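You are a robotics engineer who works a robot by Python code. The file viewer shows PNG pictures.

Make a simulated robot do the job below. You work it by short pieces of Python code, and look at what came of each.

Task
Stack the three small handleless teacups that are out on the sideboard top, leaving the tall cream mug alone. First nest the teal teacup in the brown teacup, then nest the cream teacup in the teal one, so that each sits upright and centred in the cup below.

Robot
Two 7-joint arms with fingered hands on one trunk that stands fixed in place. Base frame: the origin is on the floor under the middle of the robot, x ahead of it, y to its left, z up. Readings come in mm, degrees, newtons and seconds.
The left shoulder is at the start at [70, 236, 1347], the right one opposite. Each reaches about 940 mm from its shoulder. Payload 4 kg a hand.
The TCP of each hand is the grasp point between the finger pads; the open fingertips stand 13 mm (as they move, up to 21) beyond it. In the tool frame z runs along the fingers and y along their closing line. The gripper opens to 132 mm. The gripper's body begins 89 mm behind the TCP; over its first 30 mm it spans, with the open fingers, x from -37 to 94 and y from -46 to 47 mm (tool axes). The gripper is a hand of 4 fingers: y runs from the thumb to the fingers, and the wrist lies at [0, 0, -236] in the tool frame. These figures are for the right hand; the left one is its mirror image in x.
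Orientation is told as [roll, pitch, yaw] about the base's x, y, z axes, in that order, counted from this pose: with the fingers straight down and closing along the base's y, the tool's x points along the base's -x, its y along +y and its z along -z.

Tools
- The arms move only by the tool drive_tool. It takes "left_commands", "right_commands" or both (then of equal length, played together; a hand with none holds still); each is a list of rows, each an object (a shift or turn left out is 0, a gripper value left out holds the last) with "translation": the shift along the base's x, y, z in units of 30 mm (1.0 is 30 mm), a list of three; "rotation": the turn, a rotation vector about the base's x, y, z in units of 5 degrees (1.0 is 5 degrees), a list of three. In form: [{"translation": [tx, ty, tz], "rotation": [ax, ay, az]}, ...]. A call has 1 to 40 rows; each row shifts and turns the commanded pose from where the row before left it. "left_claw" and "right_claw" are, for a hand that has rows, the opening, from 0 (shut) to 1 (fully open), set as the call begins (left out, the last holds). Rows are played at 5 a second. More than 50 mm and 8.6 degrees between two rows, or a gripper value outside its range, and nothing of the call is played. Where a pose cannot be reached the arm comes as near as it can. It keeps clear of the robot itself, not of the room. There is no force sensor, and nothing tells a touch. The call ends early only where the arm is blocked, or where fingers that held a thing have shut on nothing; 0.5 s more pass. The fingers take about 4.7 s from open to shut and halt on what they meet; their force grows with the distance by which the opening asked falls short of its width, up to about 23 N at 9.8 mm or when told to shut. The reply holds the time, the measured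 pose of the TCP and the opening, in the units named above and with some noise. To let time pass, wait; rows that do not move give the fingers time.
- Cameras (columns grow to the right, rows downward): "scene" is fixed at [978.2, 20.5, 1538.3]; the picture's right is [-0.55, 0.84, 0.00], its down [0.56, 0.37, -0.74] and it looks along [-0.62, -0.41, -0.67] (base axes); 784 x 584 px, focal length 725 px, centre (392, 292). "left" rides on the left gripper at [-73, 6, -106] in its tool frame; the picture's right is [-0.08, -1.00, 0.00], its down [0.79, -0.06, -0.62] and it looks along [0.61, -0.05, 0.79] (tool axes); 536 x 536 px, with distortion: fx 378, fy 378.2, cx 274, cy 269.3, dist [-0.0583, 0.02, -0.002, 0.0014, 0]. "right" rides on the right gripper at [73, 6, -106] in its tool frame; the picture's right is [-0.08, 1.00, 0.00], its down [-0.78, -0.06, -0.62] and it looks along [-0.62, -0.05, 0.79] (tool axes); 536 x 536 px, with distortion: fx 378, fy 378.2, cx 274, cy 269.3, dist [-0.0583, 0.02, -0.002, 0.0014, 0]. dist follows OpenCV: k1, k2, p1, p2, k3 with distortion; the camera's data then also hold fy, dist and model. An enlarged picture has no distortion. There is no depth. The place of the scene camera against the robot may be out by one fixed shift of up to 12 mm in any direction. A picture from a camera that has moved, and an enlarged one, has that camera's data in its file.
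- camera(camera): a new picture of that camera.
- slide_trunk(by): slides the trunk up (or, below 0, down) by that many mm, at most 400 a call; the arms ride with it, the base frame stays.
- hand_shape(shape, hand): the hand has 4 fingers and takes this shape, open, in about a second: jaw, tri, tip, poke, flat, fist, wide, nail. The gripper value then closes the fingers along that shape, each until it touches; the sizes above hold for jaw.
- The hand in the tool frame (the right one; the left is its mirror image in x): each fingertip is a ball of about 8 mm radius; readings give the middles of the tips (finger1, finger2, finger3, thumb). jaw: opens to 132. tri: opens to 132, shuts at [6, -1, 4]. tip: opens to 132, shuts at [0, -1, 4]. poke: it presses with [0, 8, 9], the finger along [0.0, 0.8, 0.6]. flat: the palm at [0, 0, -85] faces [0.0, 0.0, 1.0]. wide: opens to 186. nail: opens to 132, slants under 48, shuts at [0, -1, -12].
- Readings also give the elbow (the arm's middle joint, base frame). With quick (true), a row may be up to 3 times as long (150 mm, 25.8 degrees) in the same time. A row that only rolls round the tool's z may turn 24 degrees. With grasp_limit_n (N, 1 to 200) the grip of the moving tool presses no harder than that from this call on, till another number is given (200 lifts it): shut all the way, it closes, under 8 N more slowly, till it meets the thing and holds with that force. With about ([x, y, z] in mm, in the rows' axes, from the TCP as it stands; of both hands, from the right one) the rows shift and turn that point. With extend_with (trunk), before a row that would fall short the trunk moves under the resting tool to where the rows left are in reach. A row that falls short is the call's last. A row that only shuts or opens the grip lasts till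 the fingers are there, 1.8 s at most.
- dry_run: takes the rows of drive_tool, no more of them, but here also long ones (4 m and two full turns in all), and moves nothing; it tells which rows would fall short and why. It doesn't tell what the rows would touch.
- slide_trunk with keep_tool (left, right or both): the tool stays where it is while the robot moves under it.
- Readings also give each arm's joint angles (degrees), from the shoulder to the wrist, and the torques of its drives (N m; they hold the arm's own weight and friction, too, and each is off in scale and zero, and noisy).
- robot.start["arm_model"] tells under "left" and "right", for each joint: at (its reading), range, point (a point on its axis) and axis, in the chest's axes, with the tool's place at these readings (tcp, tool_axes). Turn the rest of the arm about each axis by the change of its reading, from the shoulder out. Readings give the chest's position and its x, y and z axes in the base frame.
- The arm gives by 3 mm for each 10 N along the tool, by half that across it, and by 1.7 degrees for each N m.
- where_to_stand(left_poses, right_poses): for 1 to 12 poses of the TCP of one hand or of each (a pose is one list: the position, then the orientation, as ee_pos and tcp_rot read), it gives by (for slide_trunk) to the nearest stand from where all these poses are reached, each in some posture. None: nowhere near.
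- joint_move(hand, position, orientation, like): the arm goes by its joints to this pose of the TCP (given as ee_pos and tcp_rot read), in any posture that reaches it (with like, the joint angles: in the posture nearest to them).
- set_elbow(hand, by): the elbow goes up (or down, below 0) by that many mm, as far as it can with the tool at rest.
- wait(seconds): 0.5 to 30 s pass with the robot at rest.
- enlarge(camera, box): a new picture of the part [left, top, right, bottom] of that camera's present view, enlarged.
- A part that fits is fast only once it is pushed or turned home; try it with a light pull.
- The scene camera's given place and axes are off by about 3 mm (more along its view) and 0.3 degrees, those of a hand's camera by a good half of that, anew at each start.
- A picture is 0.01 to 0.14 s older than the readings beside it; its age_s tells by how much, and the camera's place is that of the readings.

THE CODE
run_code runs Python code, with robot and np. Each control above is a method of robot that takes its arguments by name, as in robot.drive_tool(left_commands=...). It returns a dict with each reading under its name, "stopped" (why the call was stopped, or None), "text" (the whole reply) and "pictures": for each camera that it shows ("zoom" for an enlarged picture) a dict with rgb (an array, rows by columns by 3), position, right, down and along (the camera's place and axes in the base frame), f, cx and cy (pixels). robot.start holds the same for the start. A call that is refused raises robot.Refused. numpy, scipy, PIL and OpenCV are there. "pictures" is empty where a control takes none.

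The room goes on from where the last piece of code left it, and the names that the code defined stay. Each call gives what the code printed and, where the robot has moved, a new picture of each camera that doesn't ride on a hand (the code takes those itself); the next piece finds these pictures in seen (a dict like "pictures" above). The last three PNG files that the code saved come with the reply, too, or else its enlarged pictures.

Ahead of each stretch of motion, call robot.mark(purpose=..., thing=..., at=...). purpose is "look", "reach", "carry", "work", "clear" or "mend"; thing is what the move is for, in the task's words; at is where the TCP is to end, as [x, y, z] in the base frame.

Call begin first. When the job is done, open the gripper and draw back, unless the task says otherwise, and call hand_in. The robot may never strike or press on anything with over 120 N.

Request:
begin()

```text
The code runs in /workdir/runs/start0.
clock: 0.0
left_ee_pos: [561.8, -25.9, 1123.0]
left_tcp_rot: [0.2, 0.1, 0.0]
left_width: 132.0
left_shape: jaw
left_fingertips: [[-22.6, 73.4, 5.0], [-0.8, 73.8, 5.4], [23.3, 73.6, 4.4], [-0.1, -76.1, 3.9]]
left_joint angles: [122.4, -2.0, -124.4, 81.2, -59.4, 37.0, -96.5]
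left_joint torques: [21.36, 5.39, 4.34, -6.63, 0.12, 0.17, -0.13]
left_elbow: [368.9, 198.6, 1514.2]
right_ee_pos: [434.8, -455.4, 1151.9]
right_tcp_rot: [0.1, 0.1, -0.1]
right_width: 132.0
right_shape: jaw
right_fingertips: [[22.5, 74.1, 5.1], [-0.8, 73.8, 4.2], [-22.9, 74.4, 5.7], [0.0, -74.6, 4.3]]
right_joint angles: [-14.7, 126.6, 8.5, 113.0, -66.4, 28.4, 36.7]
right_joint torques: [11.07, 16.26, 6.28, -3.52, 0.17, 0.04, 0.09]
right_elbow: [150.0, -511.8, 1542.3]
trunk travel left (down, up): [-827.0, 113.0]
chest position: [5.6, -2.1, 1346.4]
chest axes: [[1.0, 0.0, -0.0033], [0.0, 1.0, 0.0018], [0.0033, -0.0018, 1.0]]
at 0 s; pictures: scene
```

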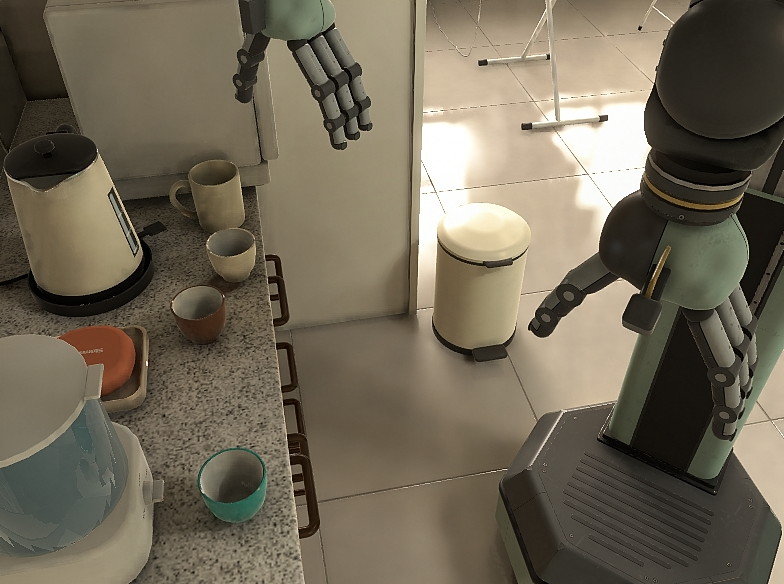

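```python
from PIL import Image
import json
print(robot.start.keys())
s=robot.start['pictures']['scene']
print({k:v for k,v in s.items() if k!='rgb'})
print(robot.start['arm_model'])
P={}
for c in ['left','right']:
    r=robot.camera(camera=c); P[c]=r['pictures'][c]
    print({k:v for k,v in P[c].items() if k!='rgb'})
    Image.fromarray(P[c]['rgb']).save(f'{c}0.png')
r=robot.enlarge(camera='scene',box=[130,140,330,360]); z1=r['pictures']['zoom']
print({k:v for k,v in z1.items() if k!='rgb'},z1['rgb'].shape)
Image.fromarray(z1['rgb']).save('z1.png')
```

```text
dict_keys(['stopped', 'text', 'clock', 'left_ee_pos', 'left_tcp_rot', 'left_width', 'left_shape', 'left_fingertips', 'left_joint angles', 'left_joint torques', 'left_elbow', 'right_ee_pos', 'right_tcp_rot', 'right_width', 'right_shape', 'right_fingertips', 'right_joint angles', 'right_joint torques', 'right_elbow', 'trunk travel left (down, up)', 'chest position', 'chest axes', 'pictures', 'arm_model'])
{'position': array([ 978.2,   20.5, 1538.3]), 'right': array([-0.5463,  0.8376,  0.    ]), 'down': array([ 0.5602,  0.3654, -0.7434]), 'along': array([-0.6227, -0.4061, -0.6688]), 'f': 725.3, 'cx': 392.0, 'cy': 292.0, 'age_s': 0.095}
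{'left': {'at': [122.39, -2.01, -124.37, 81.24, -59.39, 37.05, -96.5], 'range': [[-66.0, 170.0], [-23.0, 147.0], [-147.0, 147.0], [2.0, 144.0], [-84.0, 84.0], [-115.0, 115.0], [-172.0, 172.0]], 'point': [[65.5, 164.7, 0.2], [65.5, 238.0, 0.1], [153.3, 234.4, 56.2], [366.8, 200.2, 171.7], [504.9, -27.0, 78.0], [552.2, -21.8, 15.6], [552.5, -22.0, -39.4]], 'axis': [[0.0, -1.0, 0.0018], [-0.5385, 0.0016, 0.8426], [-0.8421, 0.0341, -0.5383], [0.4612, 0.5629, -0.6858], [-0.7897, -0.092, -0.6066], [-0.1134, 0.9936, -0.0031], [-0.0054, 0.0025, 1.0]], 'slides': [False, False, False, False, False, False, False], 'tcp': [553.5, -22.4, -220.7], 'tool_axes': [[-1.0, -0.0001, -0.0054], [-0.0001, 1.0, -0.0025], [0.0054, -0.0025, -1.0]]}, 'right': {'at': [-14.68, 126.55, 8.53, 113.01, -66.45, 28.39, 36.72], 'range': [[-66.0, 170.0], [-23.0, 147.0], [-147.0, 147.0], [2.0, 144.0], [-84.0, 84.0], [-115.0, 115.0], [-172.0, 172.0]], 'point': [[65.5, -159.8, 0.8], [65.5, -233.0, 0.9], [81.0, -316.6, 61.2], [148.3, -508.9, 197.6], [403.0, -420.4, 115.2], [425.7, -450.5, 46.4], [426.0, -450.7, -8.6]], 'axis': [[0.0, -1.0, 0.0018], [-0.9682, 0.0005, 0.2503], [0.149, -0.8022, 0.5781], [0.0551, 0.5904, 0.8052], [0.5231, -0.704, 0.4804], [0.8017, 0.5978, 0.003], [0.0057, -0.0027, -1.0]], 'slides': [False, False, False, False, False, False, False], 'tcp': [427.0, -451.2, -189.9], 'tool_axes': [[-1.0, 0.0001, -0.0057], [0.0001, 1.0, -0.0027], [0.0057, -0.0027, -1.0]]}}
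{'position': array([ 634.4,  -20.9, 1228.7]), 'right': array([ 0.0786, -0.9969, -0.0022]), 'down': array([-0.7846, -0.0633,  0.6167]), 'along': array([-0.615 , -0.0468, -0.7871]), 'f': 378.0, 'cx': 274.0, 'cy': 269.3, 'fy': 378.2, 'dist': array([-0.0583,  0.02  , -0.002 ,  0.0014,  0.    ]), 'model': 'radial', 'age_s': 0.106}
{'position': array([ 362. , -451.2, 1258.8]), 'right': array([0.0771, 0.997 , 0.001 ]), 'down': array([ 0.7854, -0.0614,  0.6159]), 'along': array([ 0.6141, -0.0467, -0.7879]), 'f': 378.0, 'cx': 274.0, 'cy': 269.3, 'fy': 378.2, 'dist': array([-0.0583,  0.02  , -0.002 ,  0.0014,  0.    ]), 'model': 'radial', 'age_s': 0.108}
{'position': array([ 978.2,   20.5, 1538.3]), 'right': array([-0.5463,  0.8376,  0.    ]), 'down': array([ 0.5602,  0.3654, -0.7434]), 'along': array([-0.6227, -0.4061, -0.6688]), 'f': 1925.4, 'cx': 822.0, 'cy': 403.5, 'age_s': 0.095} (584, 784, 3)
at 0 s; pictures: left0.png, right0.png, z1.png
```

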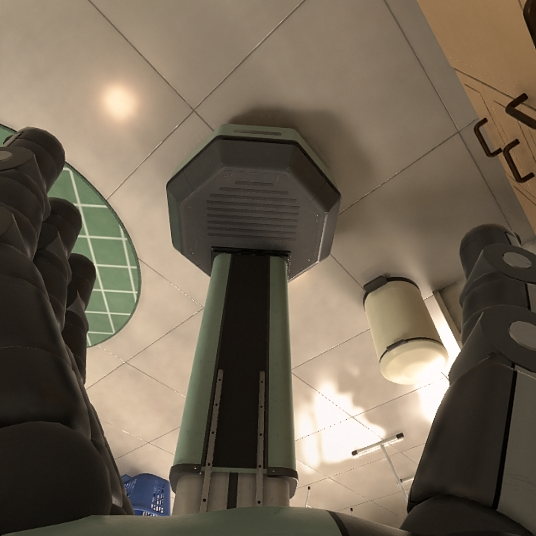

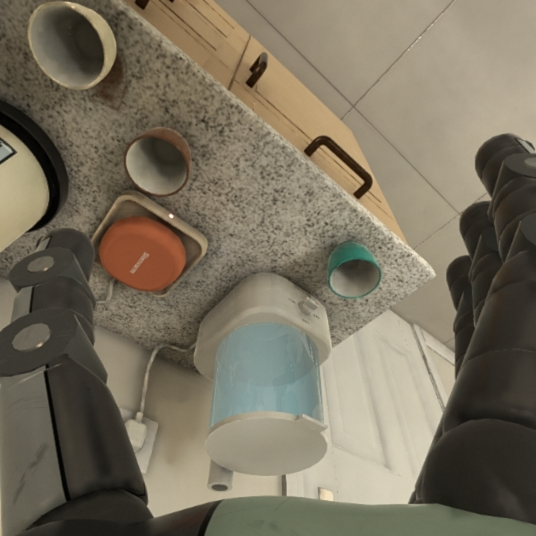

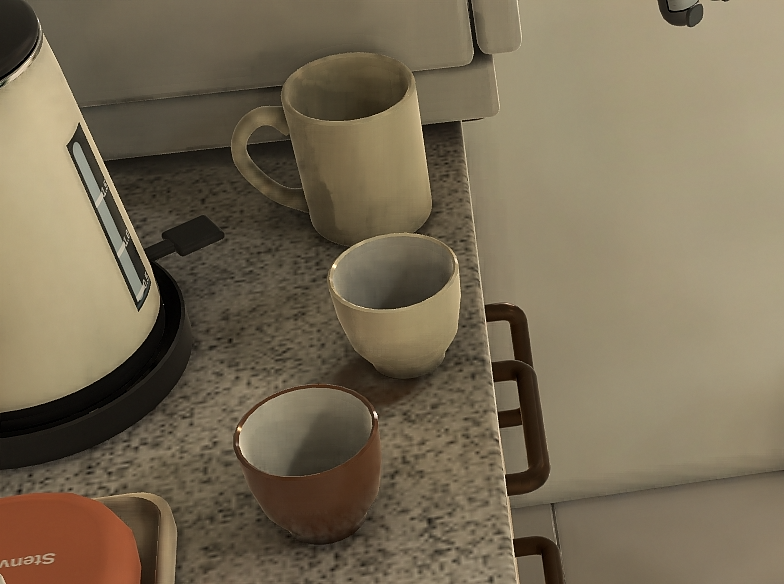

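```python
Z={}
def zoom(cam,box,name):
    r=robot.enlarge(camera=cam,box=box); z=r['pictures']['zoom']; Z[name]=z
    Image.fromarray(z['rgb']).save(name+'.png'); return z
zoom('scene',[173,435,293,530],'s_teal')
zoom('scene',[148,275,248,352],'s_brown')
zoom('scene',[181,215,281,290],'s_cream')
for k,z in Z.items(): print(k,z['rgb'].shape,z['f'],z['cx'],z['cy'])
```

```text
s_teal (584, 784, 3) 4458.9 1369.4 -879.1
s_brown (584, 784, 3) 5501.2 1863.4 128.9
s_cream (584, 784, 3) 5647.9 1645.7 599.6
at 0 s; pictures: s_teal.png, s_brown.png, s_cream.png
```

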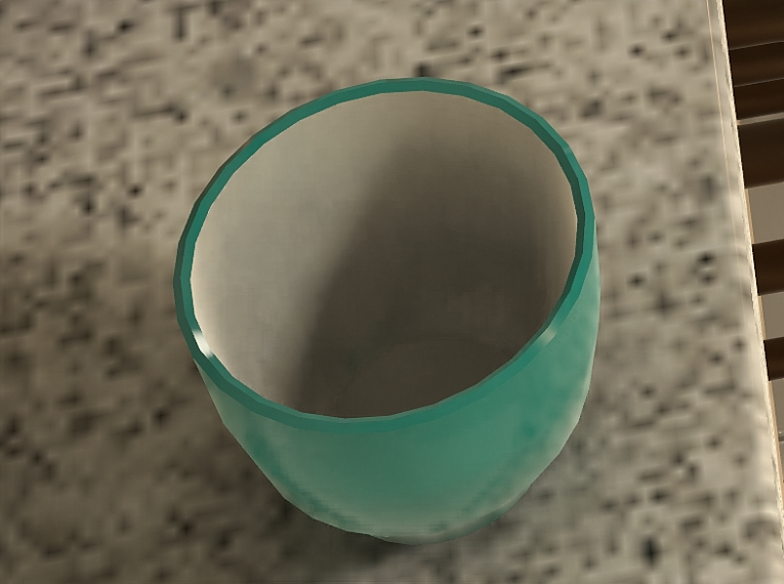

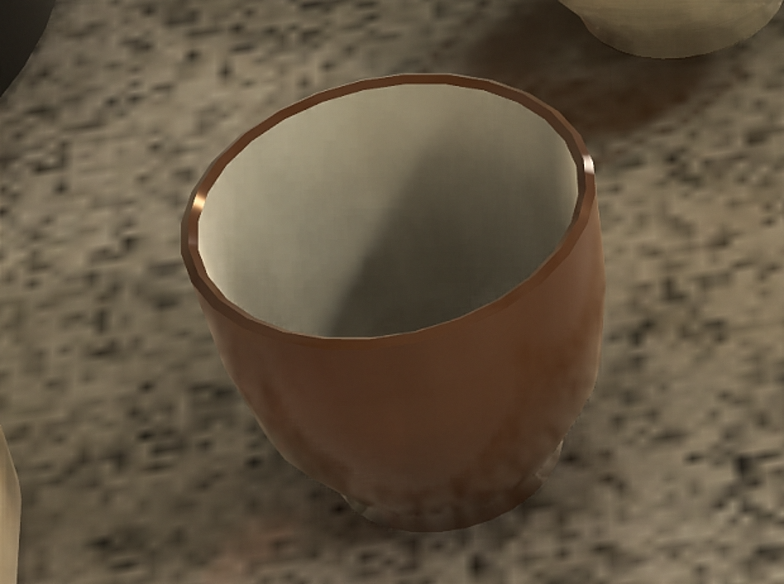

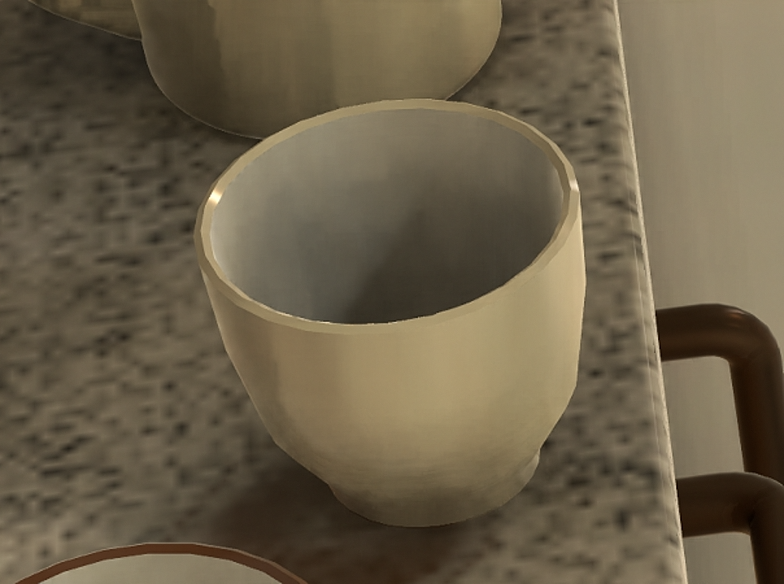

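```python
zoom('right',[305,220,405,320],'r_teal')
zoom('right',[108,112,208,212],'r_brown')
zoom('right',[15,0,135,120],'r_cream')
for k,z in Z.items(): print(k,z['rgb'].shape,z['f'],z['cx'],z['cy'],z['position'],z['along'])
```

```text
s_teal (584, 784, 3) 4458.9 1369.4 -879.1 [ 978.2   20.5 1538.3] [-0.6227 -0.4061 -0.6688]
s_brown (584, 784, 3) 5501.2 1863.4 128.9 [ 978.2   20.5 1538.3] [-0.6227 -0.4061 -0.6688]
s_cream (584, 784, 3) 5647.9 1645.7 599.6 [ 978.2   20.5 1538.3] [-0.6227 -0.4061 -0.6688]
r_teal (536, 536, 3) 2008.4 -164.8 263.6 [ 362.  -451.2 1258.8] [ 0.6141 -0.0467 -0.7879]
r_brown (536, 536, 3) 1963.4 879.8 832.4 [ 362.  -451.2 1258.8] [ 0.6141 -0.0467 -0.7879]
r_cream (536, 536, 3) 1575.2 1124.7 1164.5 [ 362.  -451.2 1258.8] [ 0.6141 -0.0467 -0.7879]
at 0 s; pictures: r_teal.png, r_brown.png, r_cream.png
```

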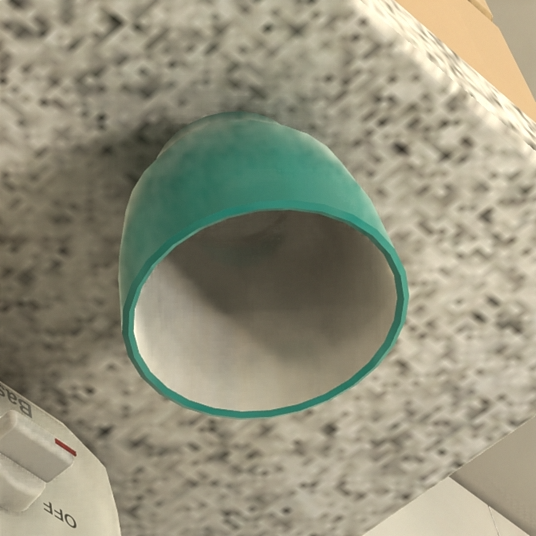

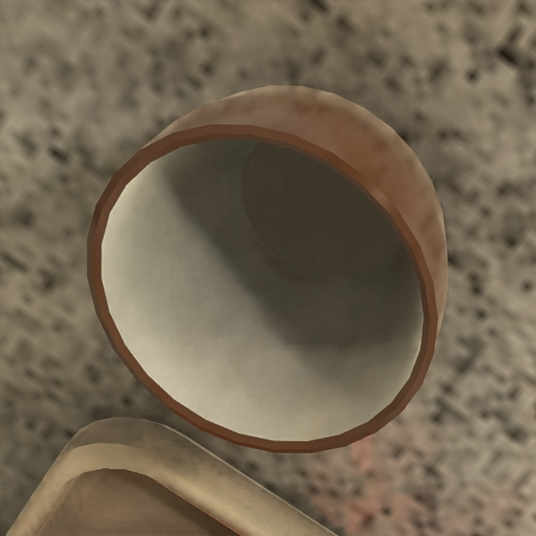

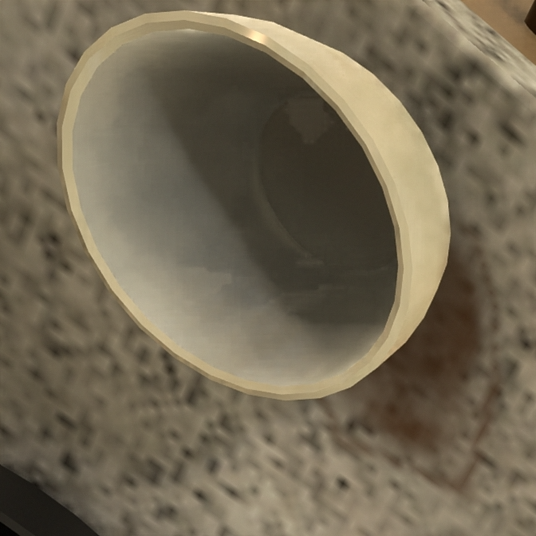

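```python
from scipy.optimize import least_squares
from PIL import ImageDraw
import cv2
def ray(c,u,v):
    if 'dist' in c and c.get('dist') is not None:
        K=np.array([[c['f'],0,c['cx']],[0,c.get('fy',c['f']),c['cy']],[0,0,1]])
        x,y=cv2.undistortPoints(np.array([[[u,v]]],float),K,np.array(c['dist']))[0,0]
    else: x=(u-c['cx'])/c['f']; y=(v-c['cy'])/c['f']
    d=np.array(c['along'])+x*np.array(c['right'])+y*np.array(c['down']); return d/np.linalg.norm(d)
def atz(c,u,v,z):
    d=ray(c,u,v); p=np.array(c['position']); return p+d*(z-p[2])/d[2]
def proj(c,X):
    X=np.atleast_2d(X)-np.array(c['position'])
    A=np.linalg.inv(np.array([c['right'],c['down'],c['along']]).T)
    q=X@A.T; x=q[:,0]/q[:,2]; y=q[:,1]/q[:,2]
    if c.get('dist') is not None:
        k1,k2,p1,p2,k3=c['dist']; r2=x*x+y*y; f=1+k1*r2+k2*r2*r2+k3*r2**3
        x,y=x*f+2*p1*x*y+p2*(r2+2*x*x), y*f+p1*(r2+2*y*y)+2*p2*x*y
    return np.c_[c['cx']+c['f']*x,c['cy']+c.get('fy',c['f'])*y]
inner={
's_teal':[(191,285),(198,235),(240,167),(305,116),(415,91),(500,108),(555,155),(577,215),(568,275),(520,351),(440,402),(350,418),(270,401),(215,355)],
's_brown':[(198,238),(212,188),(260,137),(330,99),(430,83),(510,99),(560,135),(578,180),(562,238),(500,297),(430,326),(350,338),(270,326),(215,282)],
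's_cream':[(211,232),(228,185),(280,143),(350,115),(420,108),(490,120),(545,155),(564,200),(540,255),(480,297),(420,317),(350,324),(280,311),(228,276)],
'r_teal':[(134,320),(150,272),(200,230),(280,210),(340,220),(385,258),(396,300),(375,353),(320,394),(245,411),(185,397),(145,360)],
'r_brown':[(101,255),(115,205),(160,160),(235,138),(300,152),(370,198),(410,255),(423,320),(405,385),(355,428),(300,441),(230,428),(160,385),(115,320)],
'r_cream':[(73,150),(82,95),(120,47),(185,29),(250,46),(315,90),(365,155),(397,250),(385,325),(340,372),(290,384),(220,368),(150,320),(95,240)]}
def fitrim(views,x0):
    def res(p):
        out=[]
        for n,pts in views:
            for u,v in pts:
                X=atz(Z[n],u,v,p[2]); out.append(np.hypot(X[0]-p[0],X[1]-p[1])-p[3])
        return out
    r=least_squares(res,x0); return r.x,np.std(r.fun)
cups={}
for n in ['teal','brown','cream']:
    X=atz(Z['s_'+n],390,230,950)
    p,e=fitrim([(k+n,inner[k+n]) for k in ['s_','r_']],[X[0],X[1],950,33]); cups[n]=p
    print(n,p.round(1),e)
    for k in ['s_','r_']:
        X=np.array([atz(Z[k+n],u,v,p[2]) for u,v in inner[k+n]])
        r=least_squares(lambda q:np.hypot(X[:,0]-q[0],X[:,1]-q[1])-q[2],[p[0],p[1],p[3]]); print('   ',k,r.x.round(1),np.std(r.fun).round(2))
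```

```text
teal [ 694.3 -369.2  865.6   33.3] 1.5787028951543751
    s_ [ 695.3 -370.9   33.6] 0.14
    r_ [ 693.  -367.3   32.9] 0.16
brown [ 516.2 -592.8  869.6   33.1] 1.8023257588159989
    s_ [ 517.2 -595.    33.4] 0.21
    r_ [ 515.  -590.6   32.7] 0.16
cream [ 395.8 -643.6  872.    32.9] 1.4806919051329428
    s_ [ 396.7 -645.4   33.2] 0.16
    r_ [ 394.9 -641.8   32.4] 0.1
at 0 s; pictures: none, as the robot has not moved
```

```python
names=['teal','brown','cream']
def res(p):
    out=[]
    sh=p[8:11]
    for i,n in enumerate(names):
        for k in ['s_','r_']:
            c=dict(Z[k+n])
            if k=='s_': c['position']=c['position']+sh
            for u,v in inner[k+n]:
                X=atz(c,u,v,p[6]); out.append((np.hypot(X[0]-p[2*i],X[1]-p[2*i+1])-p[7])/1.0)
    out+=list(sh/6)
    return out
r=least_squares(res,[694,-369,516,-593,396,-643,869,33,0,0,0]); print(r.x.round(1),np.std(r.fun)); G=r.x
# profile from scene silhouettes
def prof(c,ctr,pts):
    for u,v in pts:
        d=ray(c,u,v); p=np.array(c['position']); t=np.dot(ctr[:2]-p[:2],d[:2])/np.dot(d[:2],d[:2]); X=p+t*d
        print((u,v),'r',np.hypot(*(X[:2]-ctr[:2])).round(1),'z',X[2].round(1))
def circ(ctr,z,r,n=60):
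    a=np.linspace(0,2*np.pi,n); return np.c_[ctr[0]+r*np.cos(a),ctr[1]+r*np.sin(a),np.full(n,z)]
def over(c,curves,name,scale=1):
    im=Image.fromarray(c['rgb']).convert('RGB'); im=im.resize((im.width*scale,im.height*scale),Image.LANCZOS); d=ImageDraw.Draw(im)
    cols=['red','lime','blue','magenta','cyan','yellow']
    for i,X in enumerate(curves):
        d.line([tuple((q+0.5)*scale-0.5) for q in proj(c,X)],fill=cols[i%6],width=1)
    im.save(name)
ctr=[396.7,-645.4]
over(Z['s_cream'],[circ(ctr,872,36.2),circ(ctr,852,35),circ(ctr,837,33),circ(ctr,822,27),circ(ctr,806,21)],'o1.png')
S=robot.start['pictures']['scene']
for nm,uv in dict(e1=(257,190),e2=(305,583),e3=(280,380)).items(): print(nm,atz(S,*uv,805).round())
for nm,uv in dict(e1=(125,0),e2=(436,277),e3=(300,150)).items(): print(nm,atz(P['right'],*uv,805).round())
```

```text
[ 697.6 -366.7  518.3 -593.7  395.6 -647.   860.8   33.4    1.4    2.
   -8. ] 0.37783134359346143
e1 [ 199. -777.  805.]
e2 [ 726. -252.  805.]
e3 [ 524. -454.  805.]
e1 [ 365. -600.  805.]
e2 [ 751. -227.  805.]
e3 [ 533. -432.  805.]
at 0 s; pictures: o1.png
```

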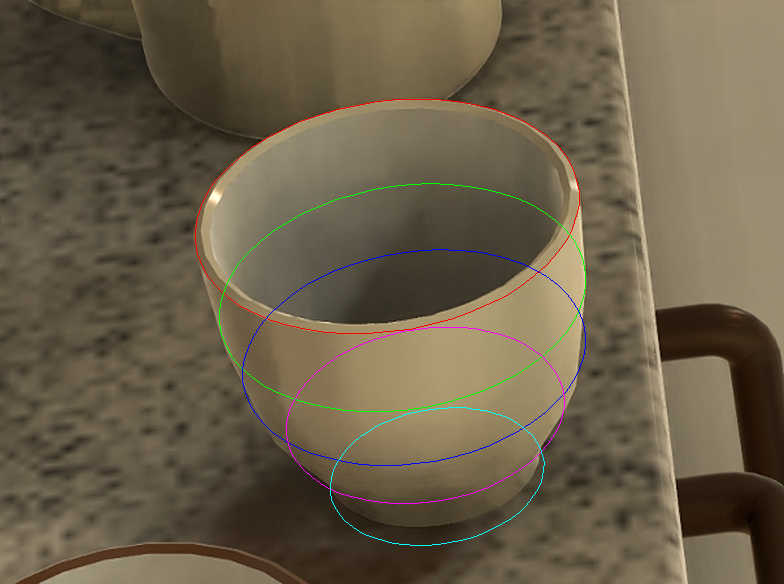

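```python
from scipy.spatial.transform import Rotation as Rot
R0=np.diag([-1.,1,-1])
def Rtool(rpy): return Rot.from_euler('xyz',rpy,degrees=True).as_matrix()@R0
def tips(st,h): return np.array(st[h+'_ee_pos'])+np.array(st[h+'_fingertips'])@Rtool(st[h+'_tcp_rot']).T
st=robot.start
def ball(c,X,r=8):
    d=X-c['position']; d/=np.linalg.norm(d); a=np.cross(d,[0,0,1]); a/=np.linalg.norm(a); b=np.cross(d,a); t=np.linspace(0,2*np.pi,40)
    return X+r*(np.outer(np.cos(t),a)+np.outer(np.sin(t),b))
for nm,box,h in [('t1',[225,55,385,165],'right'),('t2',[505,285,595,350],'left'),('t3',[675,365,775,445],'left')]:
    z=zoom('scene',box,nm); over(z,[ball(z,X) for X in tips(st,h)],nm+'.png')
print(tips(st,'left'),tips(st,'right'))
```

```text
[[ 584.39168617   47.51700608 1118.21680708]
 [ 562.59102368   47.9183999  1117.85625454]
 [ 538.49280449   47.71491047 1118.89761121]
 [ 561.89272948 -101.98592283 1118.834217  ]] [[ 412.42073728 -381.25203959 1146.96861406]
 [ 435.72170984 -381.5942783  1147.82742157]
 [ 457.82007813 -381.03022927 1146.28990158]
 [ 434.66207967 -529.99225436 1147.4698118 ]]
at 0 s; pictures: t1.png, t2.png, t3.png
```

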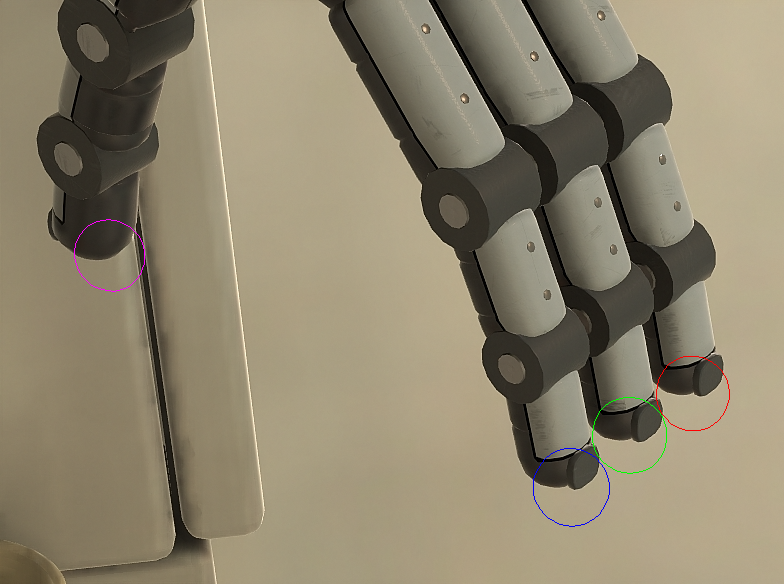

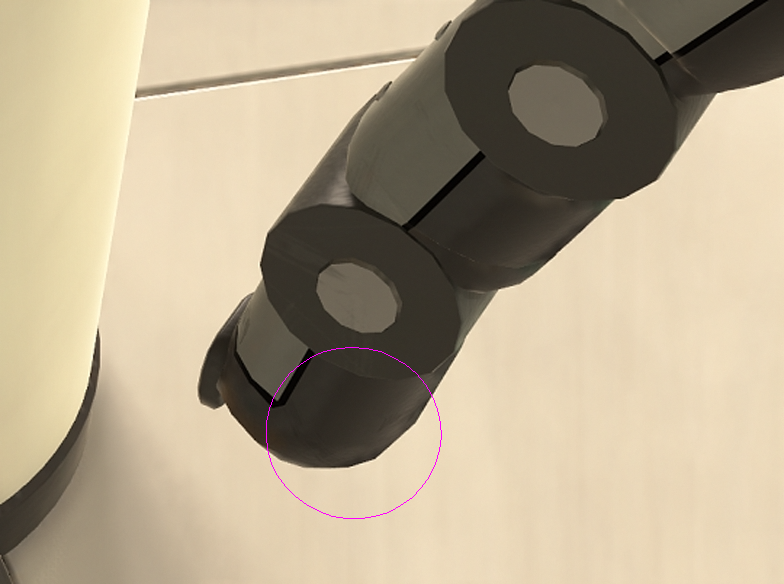

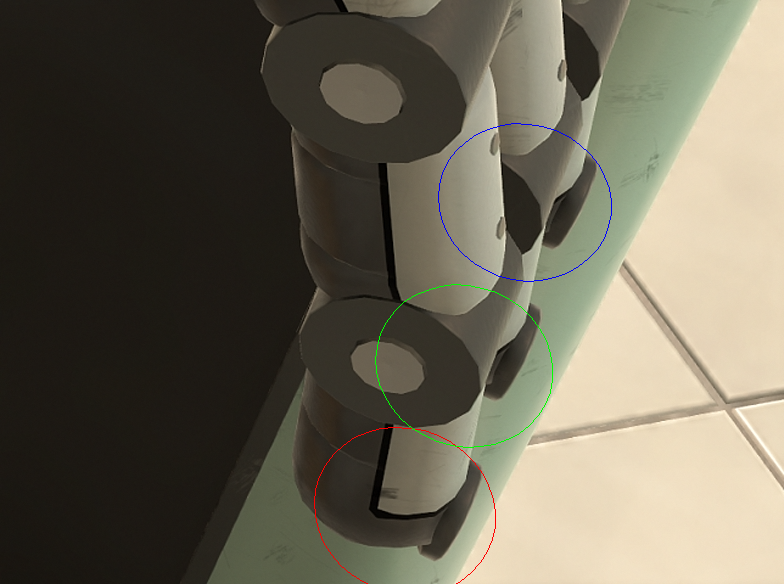

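```python
TL=tips(st,'left');TR=tips(st,'right')
obs=[('t1',TR[3],(93,222)),('t1',TR[2],(553,452)),('t1',TR[1],(617,403)),('t1',TR[0],(677,358)),('t2',TL[3],(326,374)),('t3',TL[0],(385,463))]
def adj(c,sh,rv):
    c=dict(c); c['position']=np.array(c['position'])+sh; R=Rot.from_rotvec(np.radians(rv)).as_matrix()
    for k in ['right','down','along']: c[k]=R@np.array(c[k])
    return c
def res(p):
    out=[]
    for i,n in enumerate(names):
        for k in ['s_','r_']:
            c=adj(Z[k+n],p[8:11],p[11:14]) if k=='s_' else adj(Z[k+n],p[14:17],p[17:20])
            for u,v in inner[k+n]:
                X=atz(c,u,v,p[6]); out.append((np.hypot(X[0]-p[2*i],X[1]-p[2*i+1])-p[7])/0.5)
    for nm,X,uv in obs:
        c=adj(Z[nm],p[8:11],p[11:14]); out+=list((proj(c,X)[0]-uv)/c['f']*np.linalg.norm(X-c['position'])/1.0)
    out+=list(p[8:11]/7)+list(p[11:14]/0.3)+list(p[14:17]/1.8)+list(p[17:20]/0.2)
    return out
r=least_squares(res,[694,-369,516,-593,396,-643,869,33]+[0]*12); G=r.x; print(G.round(2),np.std(r.fun))
print(np.sqrt(np.diag(np.linalg.inv(r.jac.T@r.jac))).round(2))
SC=lambda c: adj(c,G[8:11],G[11:14])
RC0=adj(P['right'],G[14:17],G[17:20])
zr=G[6]; C={n:G[2*i:2*i+2] for i,n in enumerate(names)}
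def cupc(ctr,z): return [circ(ctr,z,36.3),circ(ctr,z-20,35),circ(ctr,z-35,32),circ(ctr,z-47,27),circ(ctr,z-61,20.5)]
over(SC(Z['s_brown']),cupc(C['brown'],zr),'o1.png')
zc=zr-61
S2=SC(S); zz=SC(z1)
# mug
print('mug bottom pts',[atz(zz,*uv,zc).round() for uv in [(312,225),(345,245),(420,232),(431,212)]])
for z in [880,890,900]: print('mug rim',z,[atz(zz,*uv,z).round()[:2] for uv in [(281,95),(415,80),(350,52),(350,124)]])
print('kettle base',[atz(S2,*uv,zc+5).round()[:2] for uv in [(30,295),(60,315),(100,313),(140,292),(154,265)]])
print('kettle base R',[atz(RC0,*uv,zc+20).round()[:2] for uv in [(0,100),(40,125),(66,170),(60,215)]])
print('kettle switch',[atz(S2,160,228,z).round() for z in [zc+25,zc+40]])
# ortho views
def ortho(c,z,name):
    xs=np.arange(150,950); ys=np.arange(-950,-150); XX,YY=np.meshgrid(xs,ys[::-1])
    uv=proj(c,np.c_[XX.ravel(),YY.ravel(),np.full(XX.size,z)]).astype(np.float32).reshape(800,800,2)
    im=Image.fromarray(cv2.remap(c['rgb'],uv[...,0],uv[...,1],cv2.INTER_LINEAR)); d=ImageDraw.Draw(im)
    for x in range(200,950,100): d.line([(x-150,0),(x-150,800)],fill='yellow'); d.text((x-148,2),str(x),fill='red')
    for y in range(-900,-150,100): d.line([(0,-151-y),(800,-151-y)],fill='yellow'); d.text((2,-151-y),str(y),fill='red')
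    im.save(name)
ortho(S2,zc,'o2.png'); ortho(RC0,zc,'o3.png')
```

```text
[ 6.9597e+02 -3.6520e+02  5.1693e+02 -5.9207e+02  3.9442e+02 -6.4526e+02
  8.6131e+02  3.3340e+01 -2.4600e+00  4.3500e+00 -7.0500e+00  3.0000e-02
 -6.0000e-02  1.7000e-01 -9.5000e-01  1.2000e+00  1.7000e-01  8.0000e-02
  1.0000e-02 -1.0000e-01] 0.3639669632923567
[1.08 1.25 1.42 1.76 1.78 1.94 1.96 0.12 1.78 1.58 1.73 0.13 0.14 0.12
 1.53 1.45 1.21 0.13 0.15 0.13]
mug bottom pts [array([ 334., -782.,  800.]), array([ 338., -750.,  800.]), array([ 302., -720.,  800.]), array([ 282., -728.,  800.])]
mug rim 880 [array([ 318., -805.]), array([ 260., -747.]), array([ 258., -804.]), array([ 318., -747.])]
mug rim 890 [array([ 328., -792.]), array([ 271., -736.]), array([ 269., -791.]), array([ 328., -735.])]
mug rim 900 [array([ 338., -779.]), array([ 282., -724.]), array([ 280., -779.]), array([ 338., -723.])]
kettle base [array([ 604., -864.]), array([ 607., -791.]), array([ 573., -746.]), array([ 509., -732.]), array([ 454., -762.])]
kettle base R [array([ 440., -763.]), array([ 470., -730.]), array([ 526., -721.]), array([ 588., -756.])]
kettle switch [array([ 397., -802.,  825.]), array([ 410., -784.,  840.])]
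at 0 s; pictures: o1.png, o2.png, o3.png
```

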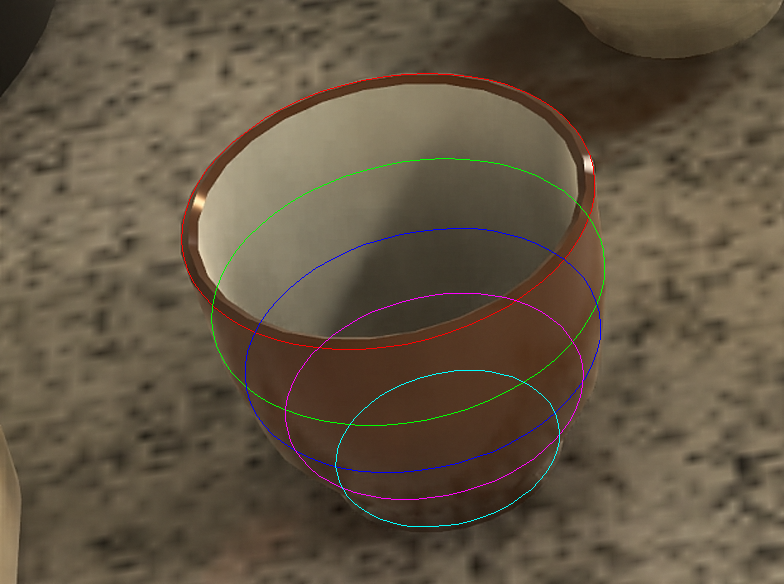

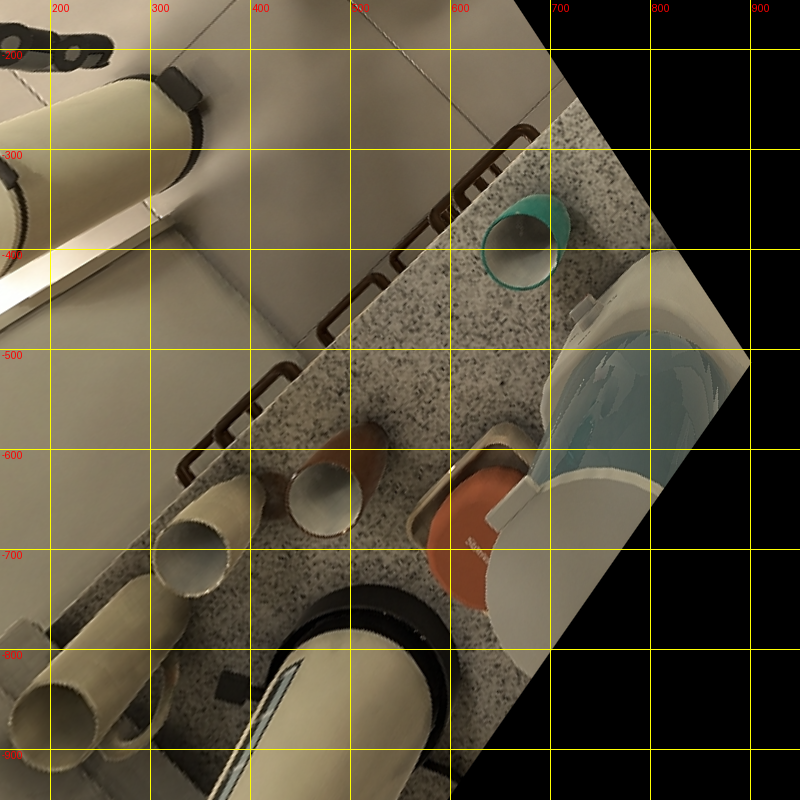

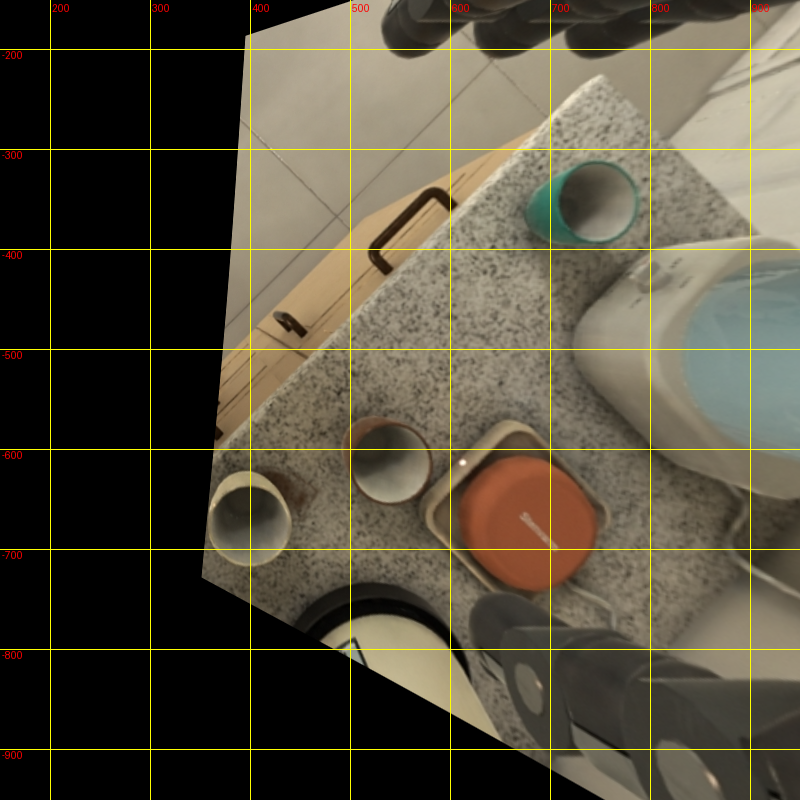

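```python
np.set_printoptions(suppress=True,precision=2,linewidth=160)
def dens(pl,n=20):
    pl=np.array(pl,float); return np.vstack([np.linspace(a,b,n) for a,b in zip(pl[:-1],pl[1:])])
sil={'creamL':('s_cream','cream',[(195,238),(205,282),(228,356),(273,441),(330,486),(336,498)]),
'creamR':('s_cream','cream',[(580,190),(585,280),(577,385),(540,450),(538,466)]),
'brownL':('s_brown','brown',[(181,240),(187,275),(221,362),(283,457),(341,494),(360,514)]),
'brownR':('s_brown','brown',[(596,180),(606,280),(597,385),(564,440),(560,460)])}
ds=np.arange(0,62,4.)
print(ds)
for k,(zn,n,pl) in sil.items():
    c=SC(Z[zn]); pts=dens(pl)
    print(k,np.array([min(np.hypot(*(atz(c,u,v,zr-d)[:2]-C[n])) for u,v in pts) for d in ds]).round(1))
print('wall',atz(S2,415,313,0),atz(S2,290,328,0))
for z in [1000,1050,1100]: print('appl top',z,[atz(RC0,*uv,z).round()[:2] for uv in [(206,440),(326,440),(266,415),(266,474)]],[atz(S2,*uv,z).round()[:2] for uv in [(86,380),(30,335),(20,460)]])
def rows(p0,r0,p1,r1,n):
    dp=(np.array(p1)-np.array(p0))/n/30; dr=np.degrees((Rot.from_euler('xyz',r1,degrees=True)*Rot.from_euler('xyz',r0,degrees=True).inv()).as_rotvec())/n/5
    return [dict(translation=dp.tolist(),rotation=dr.tolist()) for _ in range(n)]
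W=[(st['right_ee_pos'],st['right_tcp_rot']),([696,-365,930],[0,0,-45]),([696,-365,860],[0,0,-45]),([696,-365,950],[0,0,-45]),([517,-592,950],[0,0,-45]),([517,-592,888],[0,0,-45]),([517,-592,950],[0,0,-45]),([394,-645,930],[0,0,-20]),([394,-645,860],[0,0,-20]),([394,-645,980],[0,0,-20]),([517,-592,980],[0,0,-20])]
rr=sum([rows(*a,*b,3) for a,b in zip(W[:-1],W[1:])],[])
print(robot.dry_run(right_commands=rr)['text'])
print(robot.where_to_stand(right_poses=[list(a)+list(b) for a,b in W[1:]])['text'])
```

```text
[ 0.  4.  8. 12. 16. 20. 24. 28. 32. 36. 40. 44. 48. 52. 56. 60.]
creamL [36.1 36.  36.  35.7 35.4 35.2 34.8 34.  33.1 32.3 31.4 29.6 27.4 25.1 22.9 21.4]
creamR [36.6 36.2 35.9 35.6 35.3 34.9 34.2 33.5 32.7 32.  31.3 29.5 27.3 25.1 22.9 21.3]
brownL [36.2 36.4 36.1 35.8 35.5 35.3 34.6 33.7 32.8 31.9 31.1 29.4 27.2 25.1 23.  21.4]
brownR [36.5 36.2 35.8 35.5 35.2 34.9 34.5 33.7 32.8 32.  31.1 29.7 27.5 25.2 23.1 21.6]
wall [-402.52 -795.93    0.  ] [ -142.53 -1073.96     0.  ]
appl top 1000 [array([ 852., -582.]), array([ 865., -418.]), array([ 795., -494.]), array([ 965., -510.])] [array([ 751., -476.]), array([ 742., -573.]), array([ 843., -449.])]
appl top 1050 [array([ 757., -557.]), array([ 768., -424.]), array([ 711., -485.]), array([ 848., -498.])] [array([ 772., -429.]), array([ 764., -517.]), array([ 856., -405.])]
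appl top 1100 [array([ 663., -531.]), array([ 671., -430.]), array([ 627., -477.]), array([ 732., -487.])] [array([ 793., -381.]), array([ 786., -461.]), array([ 868., -360.])]
right hand would fall short: row 3, 4, 5, 6, 7, 8, 9, 10, 11, 15 (row 3: joint 1, 2 at its end (1 is at the shoulder); short by 101.0 mm and 13.0 degrees; another posture of the arm reaches the last pose; with extend_with the robot looks for a place from which the rows are in reach)
right fingertips at the last pose, as now bent (base frame): [[519.0, -514.0, 977.0], [541.0, -522.0, 977.0], [562.0, -529.0, 977.0], [490.0, -662.0, 978.0]]
by: -200.0
at 0 s; pictures: scene
```

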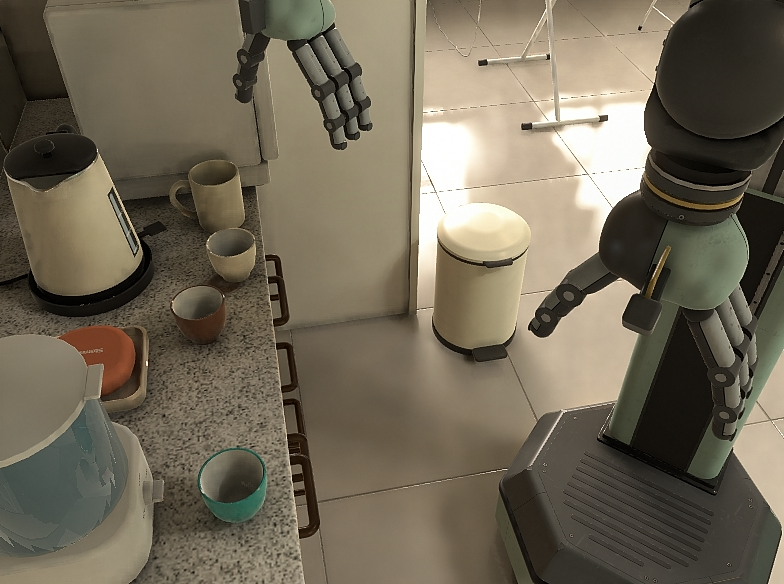

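```python
for dz in [120,160,200,240]:
  for yaw in [-45,-25]:
    W=[([696,-365,920],[0,0,yaw]),([696,-365,858],[0,0,yaw]),([696,-365,950],[0,0,yaw]),([517,-592,950],[0,0,yaw]),([517,-592,888],[0,0,yaw]),([517,-592,950],[0,0,yaw]),([394,-645,930],[0,0,-20]),([394,-645,858],[0,0,-20]),([394,-645,980],[0,0,-20]),([517,-592,980],[0,0,-20])]
    W=[(st['right_ee_pos'],st['right_tcp_rot'])]+[(np.array(a)+[0,0,dz],b) for a,b in W]
    rr=sum([rows(*a,*b,3) for a,b in zip(W[:-1],W[1:])],[])
    r=robot.dry_run(right_commands=rr); print(dz,yaw,r['text'])
print(r.keys())
```

```text
120 -45 right hand would fall short: row 3, 4, 5, 6, 7, 8, 9, 10 (row 3: joint 1, 2 at its end (1 is at the shoulder); short by 59.0 mm and 8.0 degrees; another posture of the arm reaches the last pose; with extend_with the robot looks for a place from which the rows are in reach)
right fingertips at the last pose, as now bent (base frame): [[519.0, -514.0, 1097.0], [541.0, -522.0, 1097.0], [562.0, -529.0, 1097.0], [490.0, -662.0, 1098.0]]
120 -25 right hand would fall short: row 3, 4, 5, 6, 7, 8, 9, 10 (row 3: joint 1, 2 at its end (1 is at the shoulder); short by 59.0 mm and 5.0 degrees; another posture of the arm reaches the last pose; with extend_with the robot looks for a place from which the rows are in reach)
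right fingertips at the last pose, as now bent (base frame): [[519.0, -514.0, 1097.0], [541.0, -522.0, 1097.0], [562.0, -529.0, 1097.0], [490.0, -662.0, 1098.0]]
160 -45 right hand would fall short: row 3, 4, 5, 6, 7, 8, 9, 10 (row 3: joint 1, 2 at its end (1 is at the shoulder); short by 52.0 mm and 8.0 degrees; another posture of the arm reaches the last pose; with extend_with the robot looks for a place from which the rows are in reach)
right fingertips at the last pose, as now bent (base frame): [[519.0, -514.0, 1136.0], [541.0, -522.0, 1136.0], [562.0, -529.0, 1137.0], [490.0, -662.0, 1138.0]]
160 -25 right hand would fall short: row 3, 4, 5, 6, 7, 8, 9, 10 (row 3: joint 1, 2 at its end (1 is at the shoulder); short by 52.0 mm and 4.0 degrees; another posture of the arm reaches the last pose; with extend_with the robot looks for a place from which the rows are in reach)
right fingertips at the last pose, as now bent (base frame): [[519.0, -514.0, 1136.0], [541.0, -522.0, 1136.0], [562.0, -529.0, 1137.0], [490.0, -662.0, 1138.0]]
200 -45 right hand would fall short: row 3, 4, 5, 6, 7, 8, 9, 10 (row 3: joint 1, 2 at its end (1 is at the shoulder); short by 48.0 mm and 8.0 degrees; another posture of the arm reaches the last pose; with extend_with the robot looks for a place from which the rows are in reach)
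right fingertips at the last pose, as now bent (base frame): [[519.0, -514.0, 1177.0], [541.0, -522.0, 1177.0], [562.0, -529.0, 1177.0], [490.0, -662.0, 1178.0]]
200 -25 right hand would fall short: row 3, 4, 5, 6, 7, 8, 9, 10 (row 3: joint 1, 2 at its end (1 is at the shoulder); short by 48.0 mm and 4.0 degrees; another posture of the arm reaches the last pose; with extend_with the robot looks for a place from which the rows are in reach)
right fingertips at the last pose, as now bent (base frame): [[519.0, -514.0, 1177.0], [541.0, -522.0, 1177.0], [562.0, -529.0, 1177.0], [490.0, -662.0, 1178.0]]
240 -45 right hand would fall short: row 3, 4, 5, 6, 7, 8, 9, 10 (row 3: joint 2, 5 at its end (1 is at the shoulder); short by 57.0 mm and 9.0 degrees; another posture of the arm reaches the last pose; with extend_with the robot looks for a place from which the rows are in reach)
right fingertips at the last pose, as now bent (base frame): [[519.0, -514.0, 1217.0], [541.0, -522.0, 1217.0], [562.0, -529.0, 1217.0], [490.0, -662.0, 1218.0]]
240 -25 right hand would fall short: row 3, 4, 5, 6, 7, 8, 9, 10 (row 3: joint 2, 5 at its end (1 is at the shoulder); short by 57.0 mm and 5.0 degrees; another posture of the arm reaches the last pose; with extend_with the robot looks for a place from which the rows are in reach)
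right fingertips at the last pose, as now bent (base frame): [[519.0, -514.0, 1217.0], [541.0, -522.0, 1217.0], [562.0, -529.0, 1217.0], [490.0, -662.0, 1218.0]]
dict_keys(['stopped', 'text', 'right hand would fall short', 'right fingertips at the last pose, as now bent (base frame)', 'pictures'])
at 0 s; pictures: scene
```

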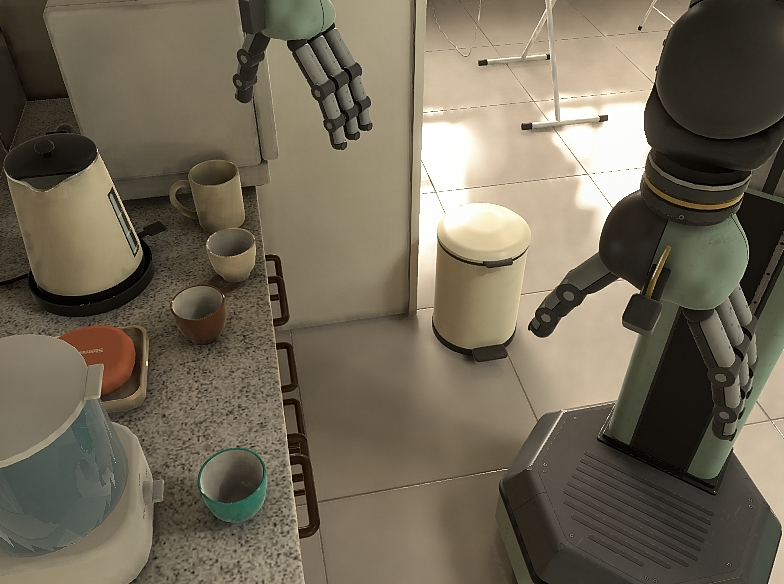

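```python
AM=robot.start['arm_model']
def fk(h,q,full=False):
    m=AM[h]; R=np.eye(3); t=np.zeros(3); pts=[]
    for i in range(7):
        a=np.array(m['axis'][i]); a=a/np.linalg.norm(a); p=np.array(m['point'][i]); pts.append(R@p+t)
        Ri=Rot.from_rotvec(a*np.radians(q[i]-m['at'][i])).as_matrix()
        t=t+R@(p-Ri@p); R=R@Ri
    T=R@np.array(m['tcp'])+t; RT=R@np.array(m['tool_axes']).T
    return (T,RT,np.array(pts)) if full else (T,RT)
chest0=np.array(st['chest position'])
def ik(h,pos,rpy,dz,q0,w=0.02,margin=3):
    m=AM[h]; lo,hi=np.array(m['range']).T; Rd=Rtool(rpy); pd=np.array(pos)-chest0-[0,0,dz]
    def f(q):
        T,RT=fk(h,q); return np.r_[T-pd,np.degrees(Rot.from_matrix(RT@Rd.T).as_rotvec())*4,w*(q-q0)]
    r=least_squares(f,np.clip(q0,lo+margin+.1,hi-margin-.1),bounds=(lo+margin,hi-margin),max_nfev=80); return r.x,np.linalg.norm(r.fun[:6])
rng=np.random.default_rng(0); lo,hi=np.array(AM['right']['range']).T
for dz in [0,-100,-200,-280]:
    print('dz',dz); sols=[]
    for k in range(14):
        q,e=ik('right',[696,-365,860],[0,0,-45],dz,rng.uniform(lo,hi),w=0.003)
        sols.append((e,q))
    sols.sort(key=lambda s:s[0])
    for e,q in sols[:6]: print('  ',round(e,1),q.round(),(fk('right',q,True)[2][3]+chest0+[0,0,dz]).round())
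```

```text
dz 0
   0.0 [  67.    5.   22.    7.   47.  -65. -103.] [ 400. -279. 1239.]
   0.0 [ 48.   9.   8.  39.   2. -88. -58.] [ 347. -291. 1141.]
   0.0 [ 58.  16.  -2.  21. -44. -76. -14.] [ 371. -330. 1196.]
   2.7 [  78.   12. -144.   17.  -50.   46.   74.] [ 402. -289. 1251.]
   2.7 [  78.   12. -144.   17.  -50.   46.   74.] [ 402. -289. 1251.]
   7.7 [ 83.   7. 144.  30.  48.  38. 169.] [ 408. -293. 1279.]
dz -100
   0.0 [  84.   13.  135.    8.   74.   41. -165.] [ 400. -337. 1191.]
   0.0 [  49.    9.    3.   54.   16. -104.  -69.] [ 350. -292. 1045.]
   0.0 [ 97.   4. 144.  43.  51.  42. 166.] [ 417. -278. 1263.]
   0.0 [ 97.   4. 144.  43.  51.  42. 166.] [ 417. -278. 1263.]
   0.0 [ 96.   4. 142.  41.  54.  41. 169.] [ 417. -279. 1258.]
   0.0 [ 67.  18.  -1.  19. -73. -82.  11.] [ 388. -344. 1150.]
dz -200
   0.0 [107.   3. 142.  48.  58.  47. 169.] [ 409. -271. 1228.]
   0.0 [107.   3. 142.  48.  58.  47. 169.] [ 409. -271. 1228.]
   0.0 [  99.   19. -126.   29.  -81.   33.   55.] [ 407. -322. 1182.]
   0.0 [108.   3. 144.  50.  55.  48. 166.] [ 407. -271. 1233.]
   0.0 [107.   3. 142.  48.  58.  47. 169.] [ 409. -271. 1228.]
   0.0 [ 103.   20. -136.   39.  -72.   40.   65.] [ 401. -334. 1203.]
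dz -280
   0.0 [ 109.   15. -144.   32.  -80.   51.   58.] [ 401. -308. 1154.]
   0.0 [ 109.   15. -144.   32.  -80.   51.   58.] [ 401. -309. 1154.]
   0.0 [ 109.   15. -144.   32.  -80.   51.   58.] [ 401. -309. 1154.]
   3.1 [116.   3. 144.  50.  60.  54. 169.] [ 393. -273. 1196.]
   5.4 [  88.   17.   22.    5.  -81. -112.   18.] [ 400. -350. 1084.]
   5.5 [  88.    6.  -21.    5.   81. -112. -131.] [ 419. -261. 1084.]
at 0 s; pictures: none, as the robot has not moved
```

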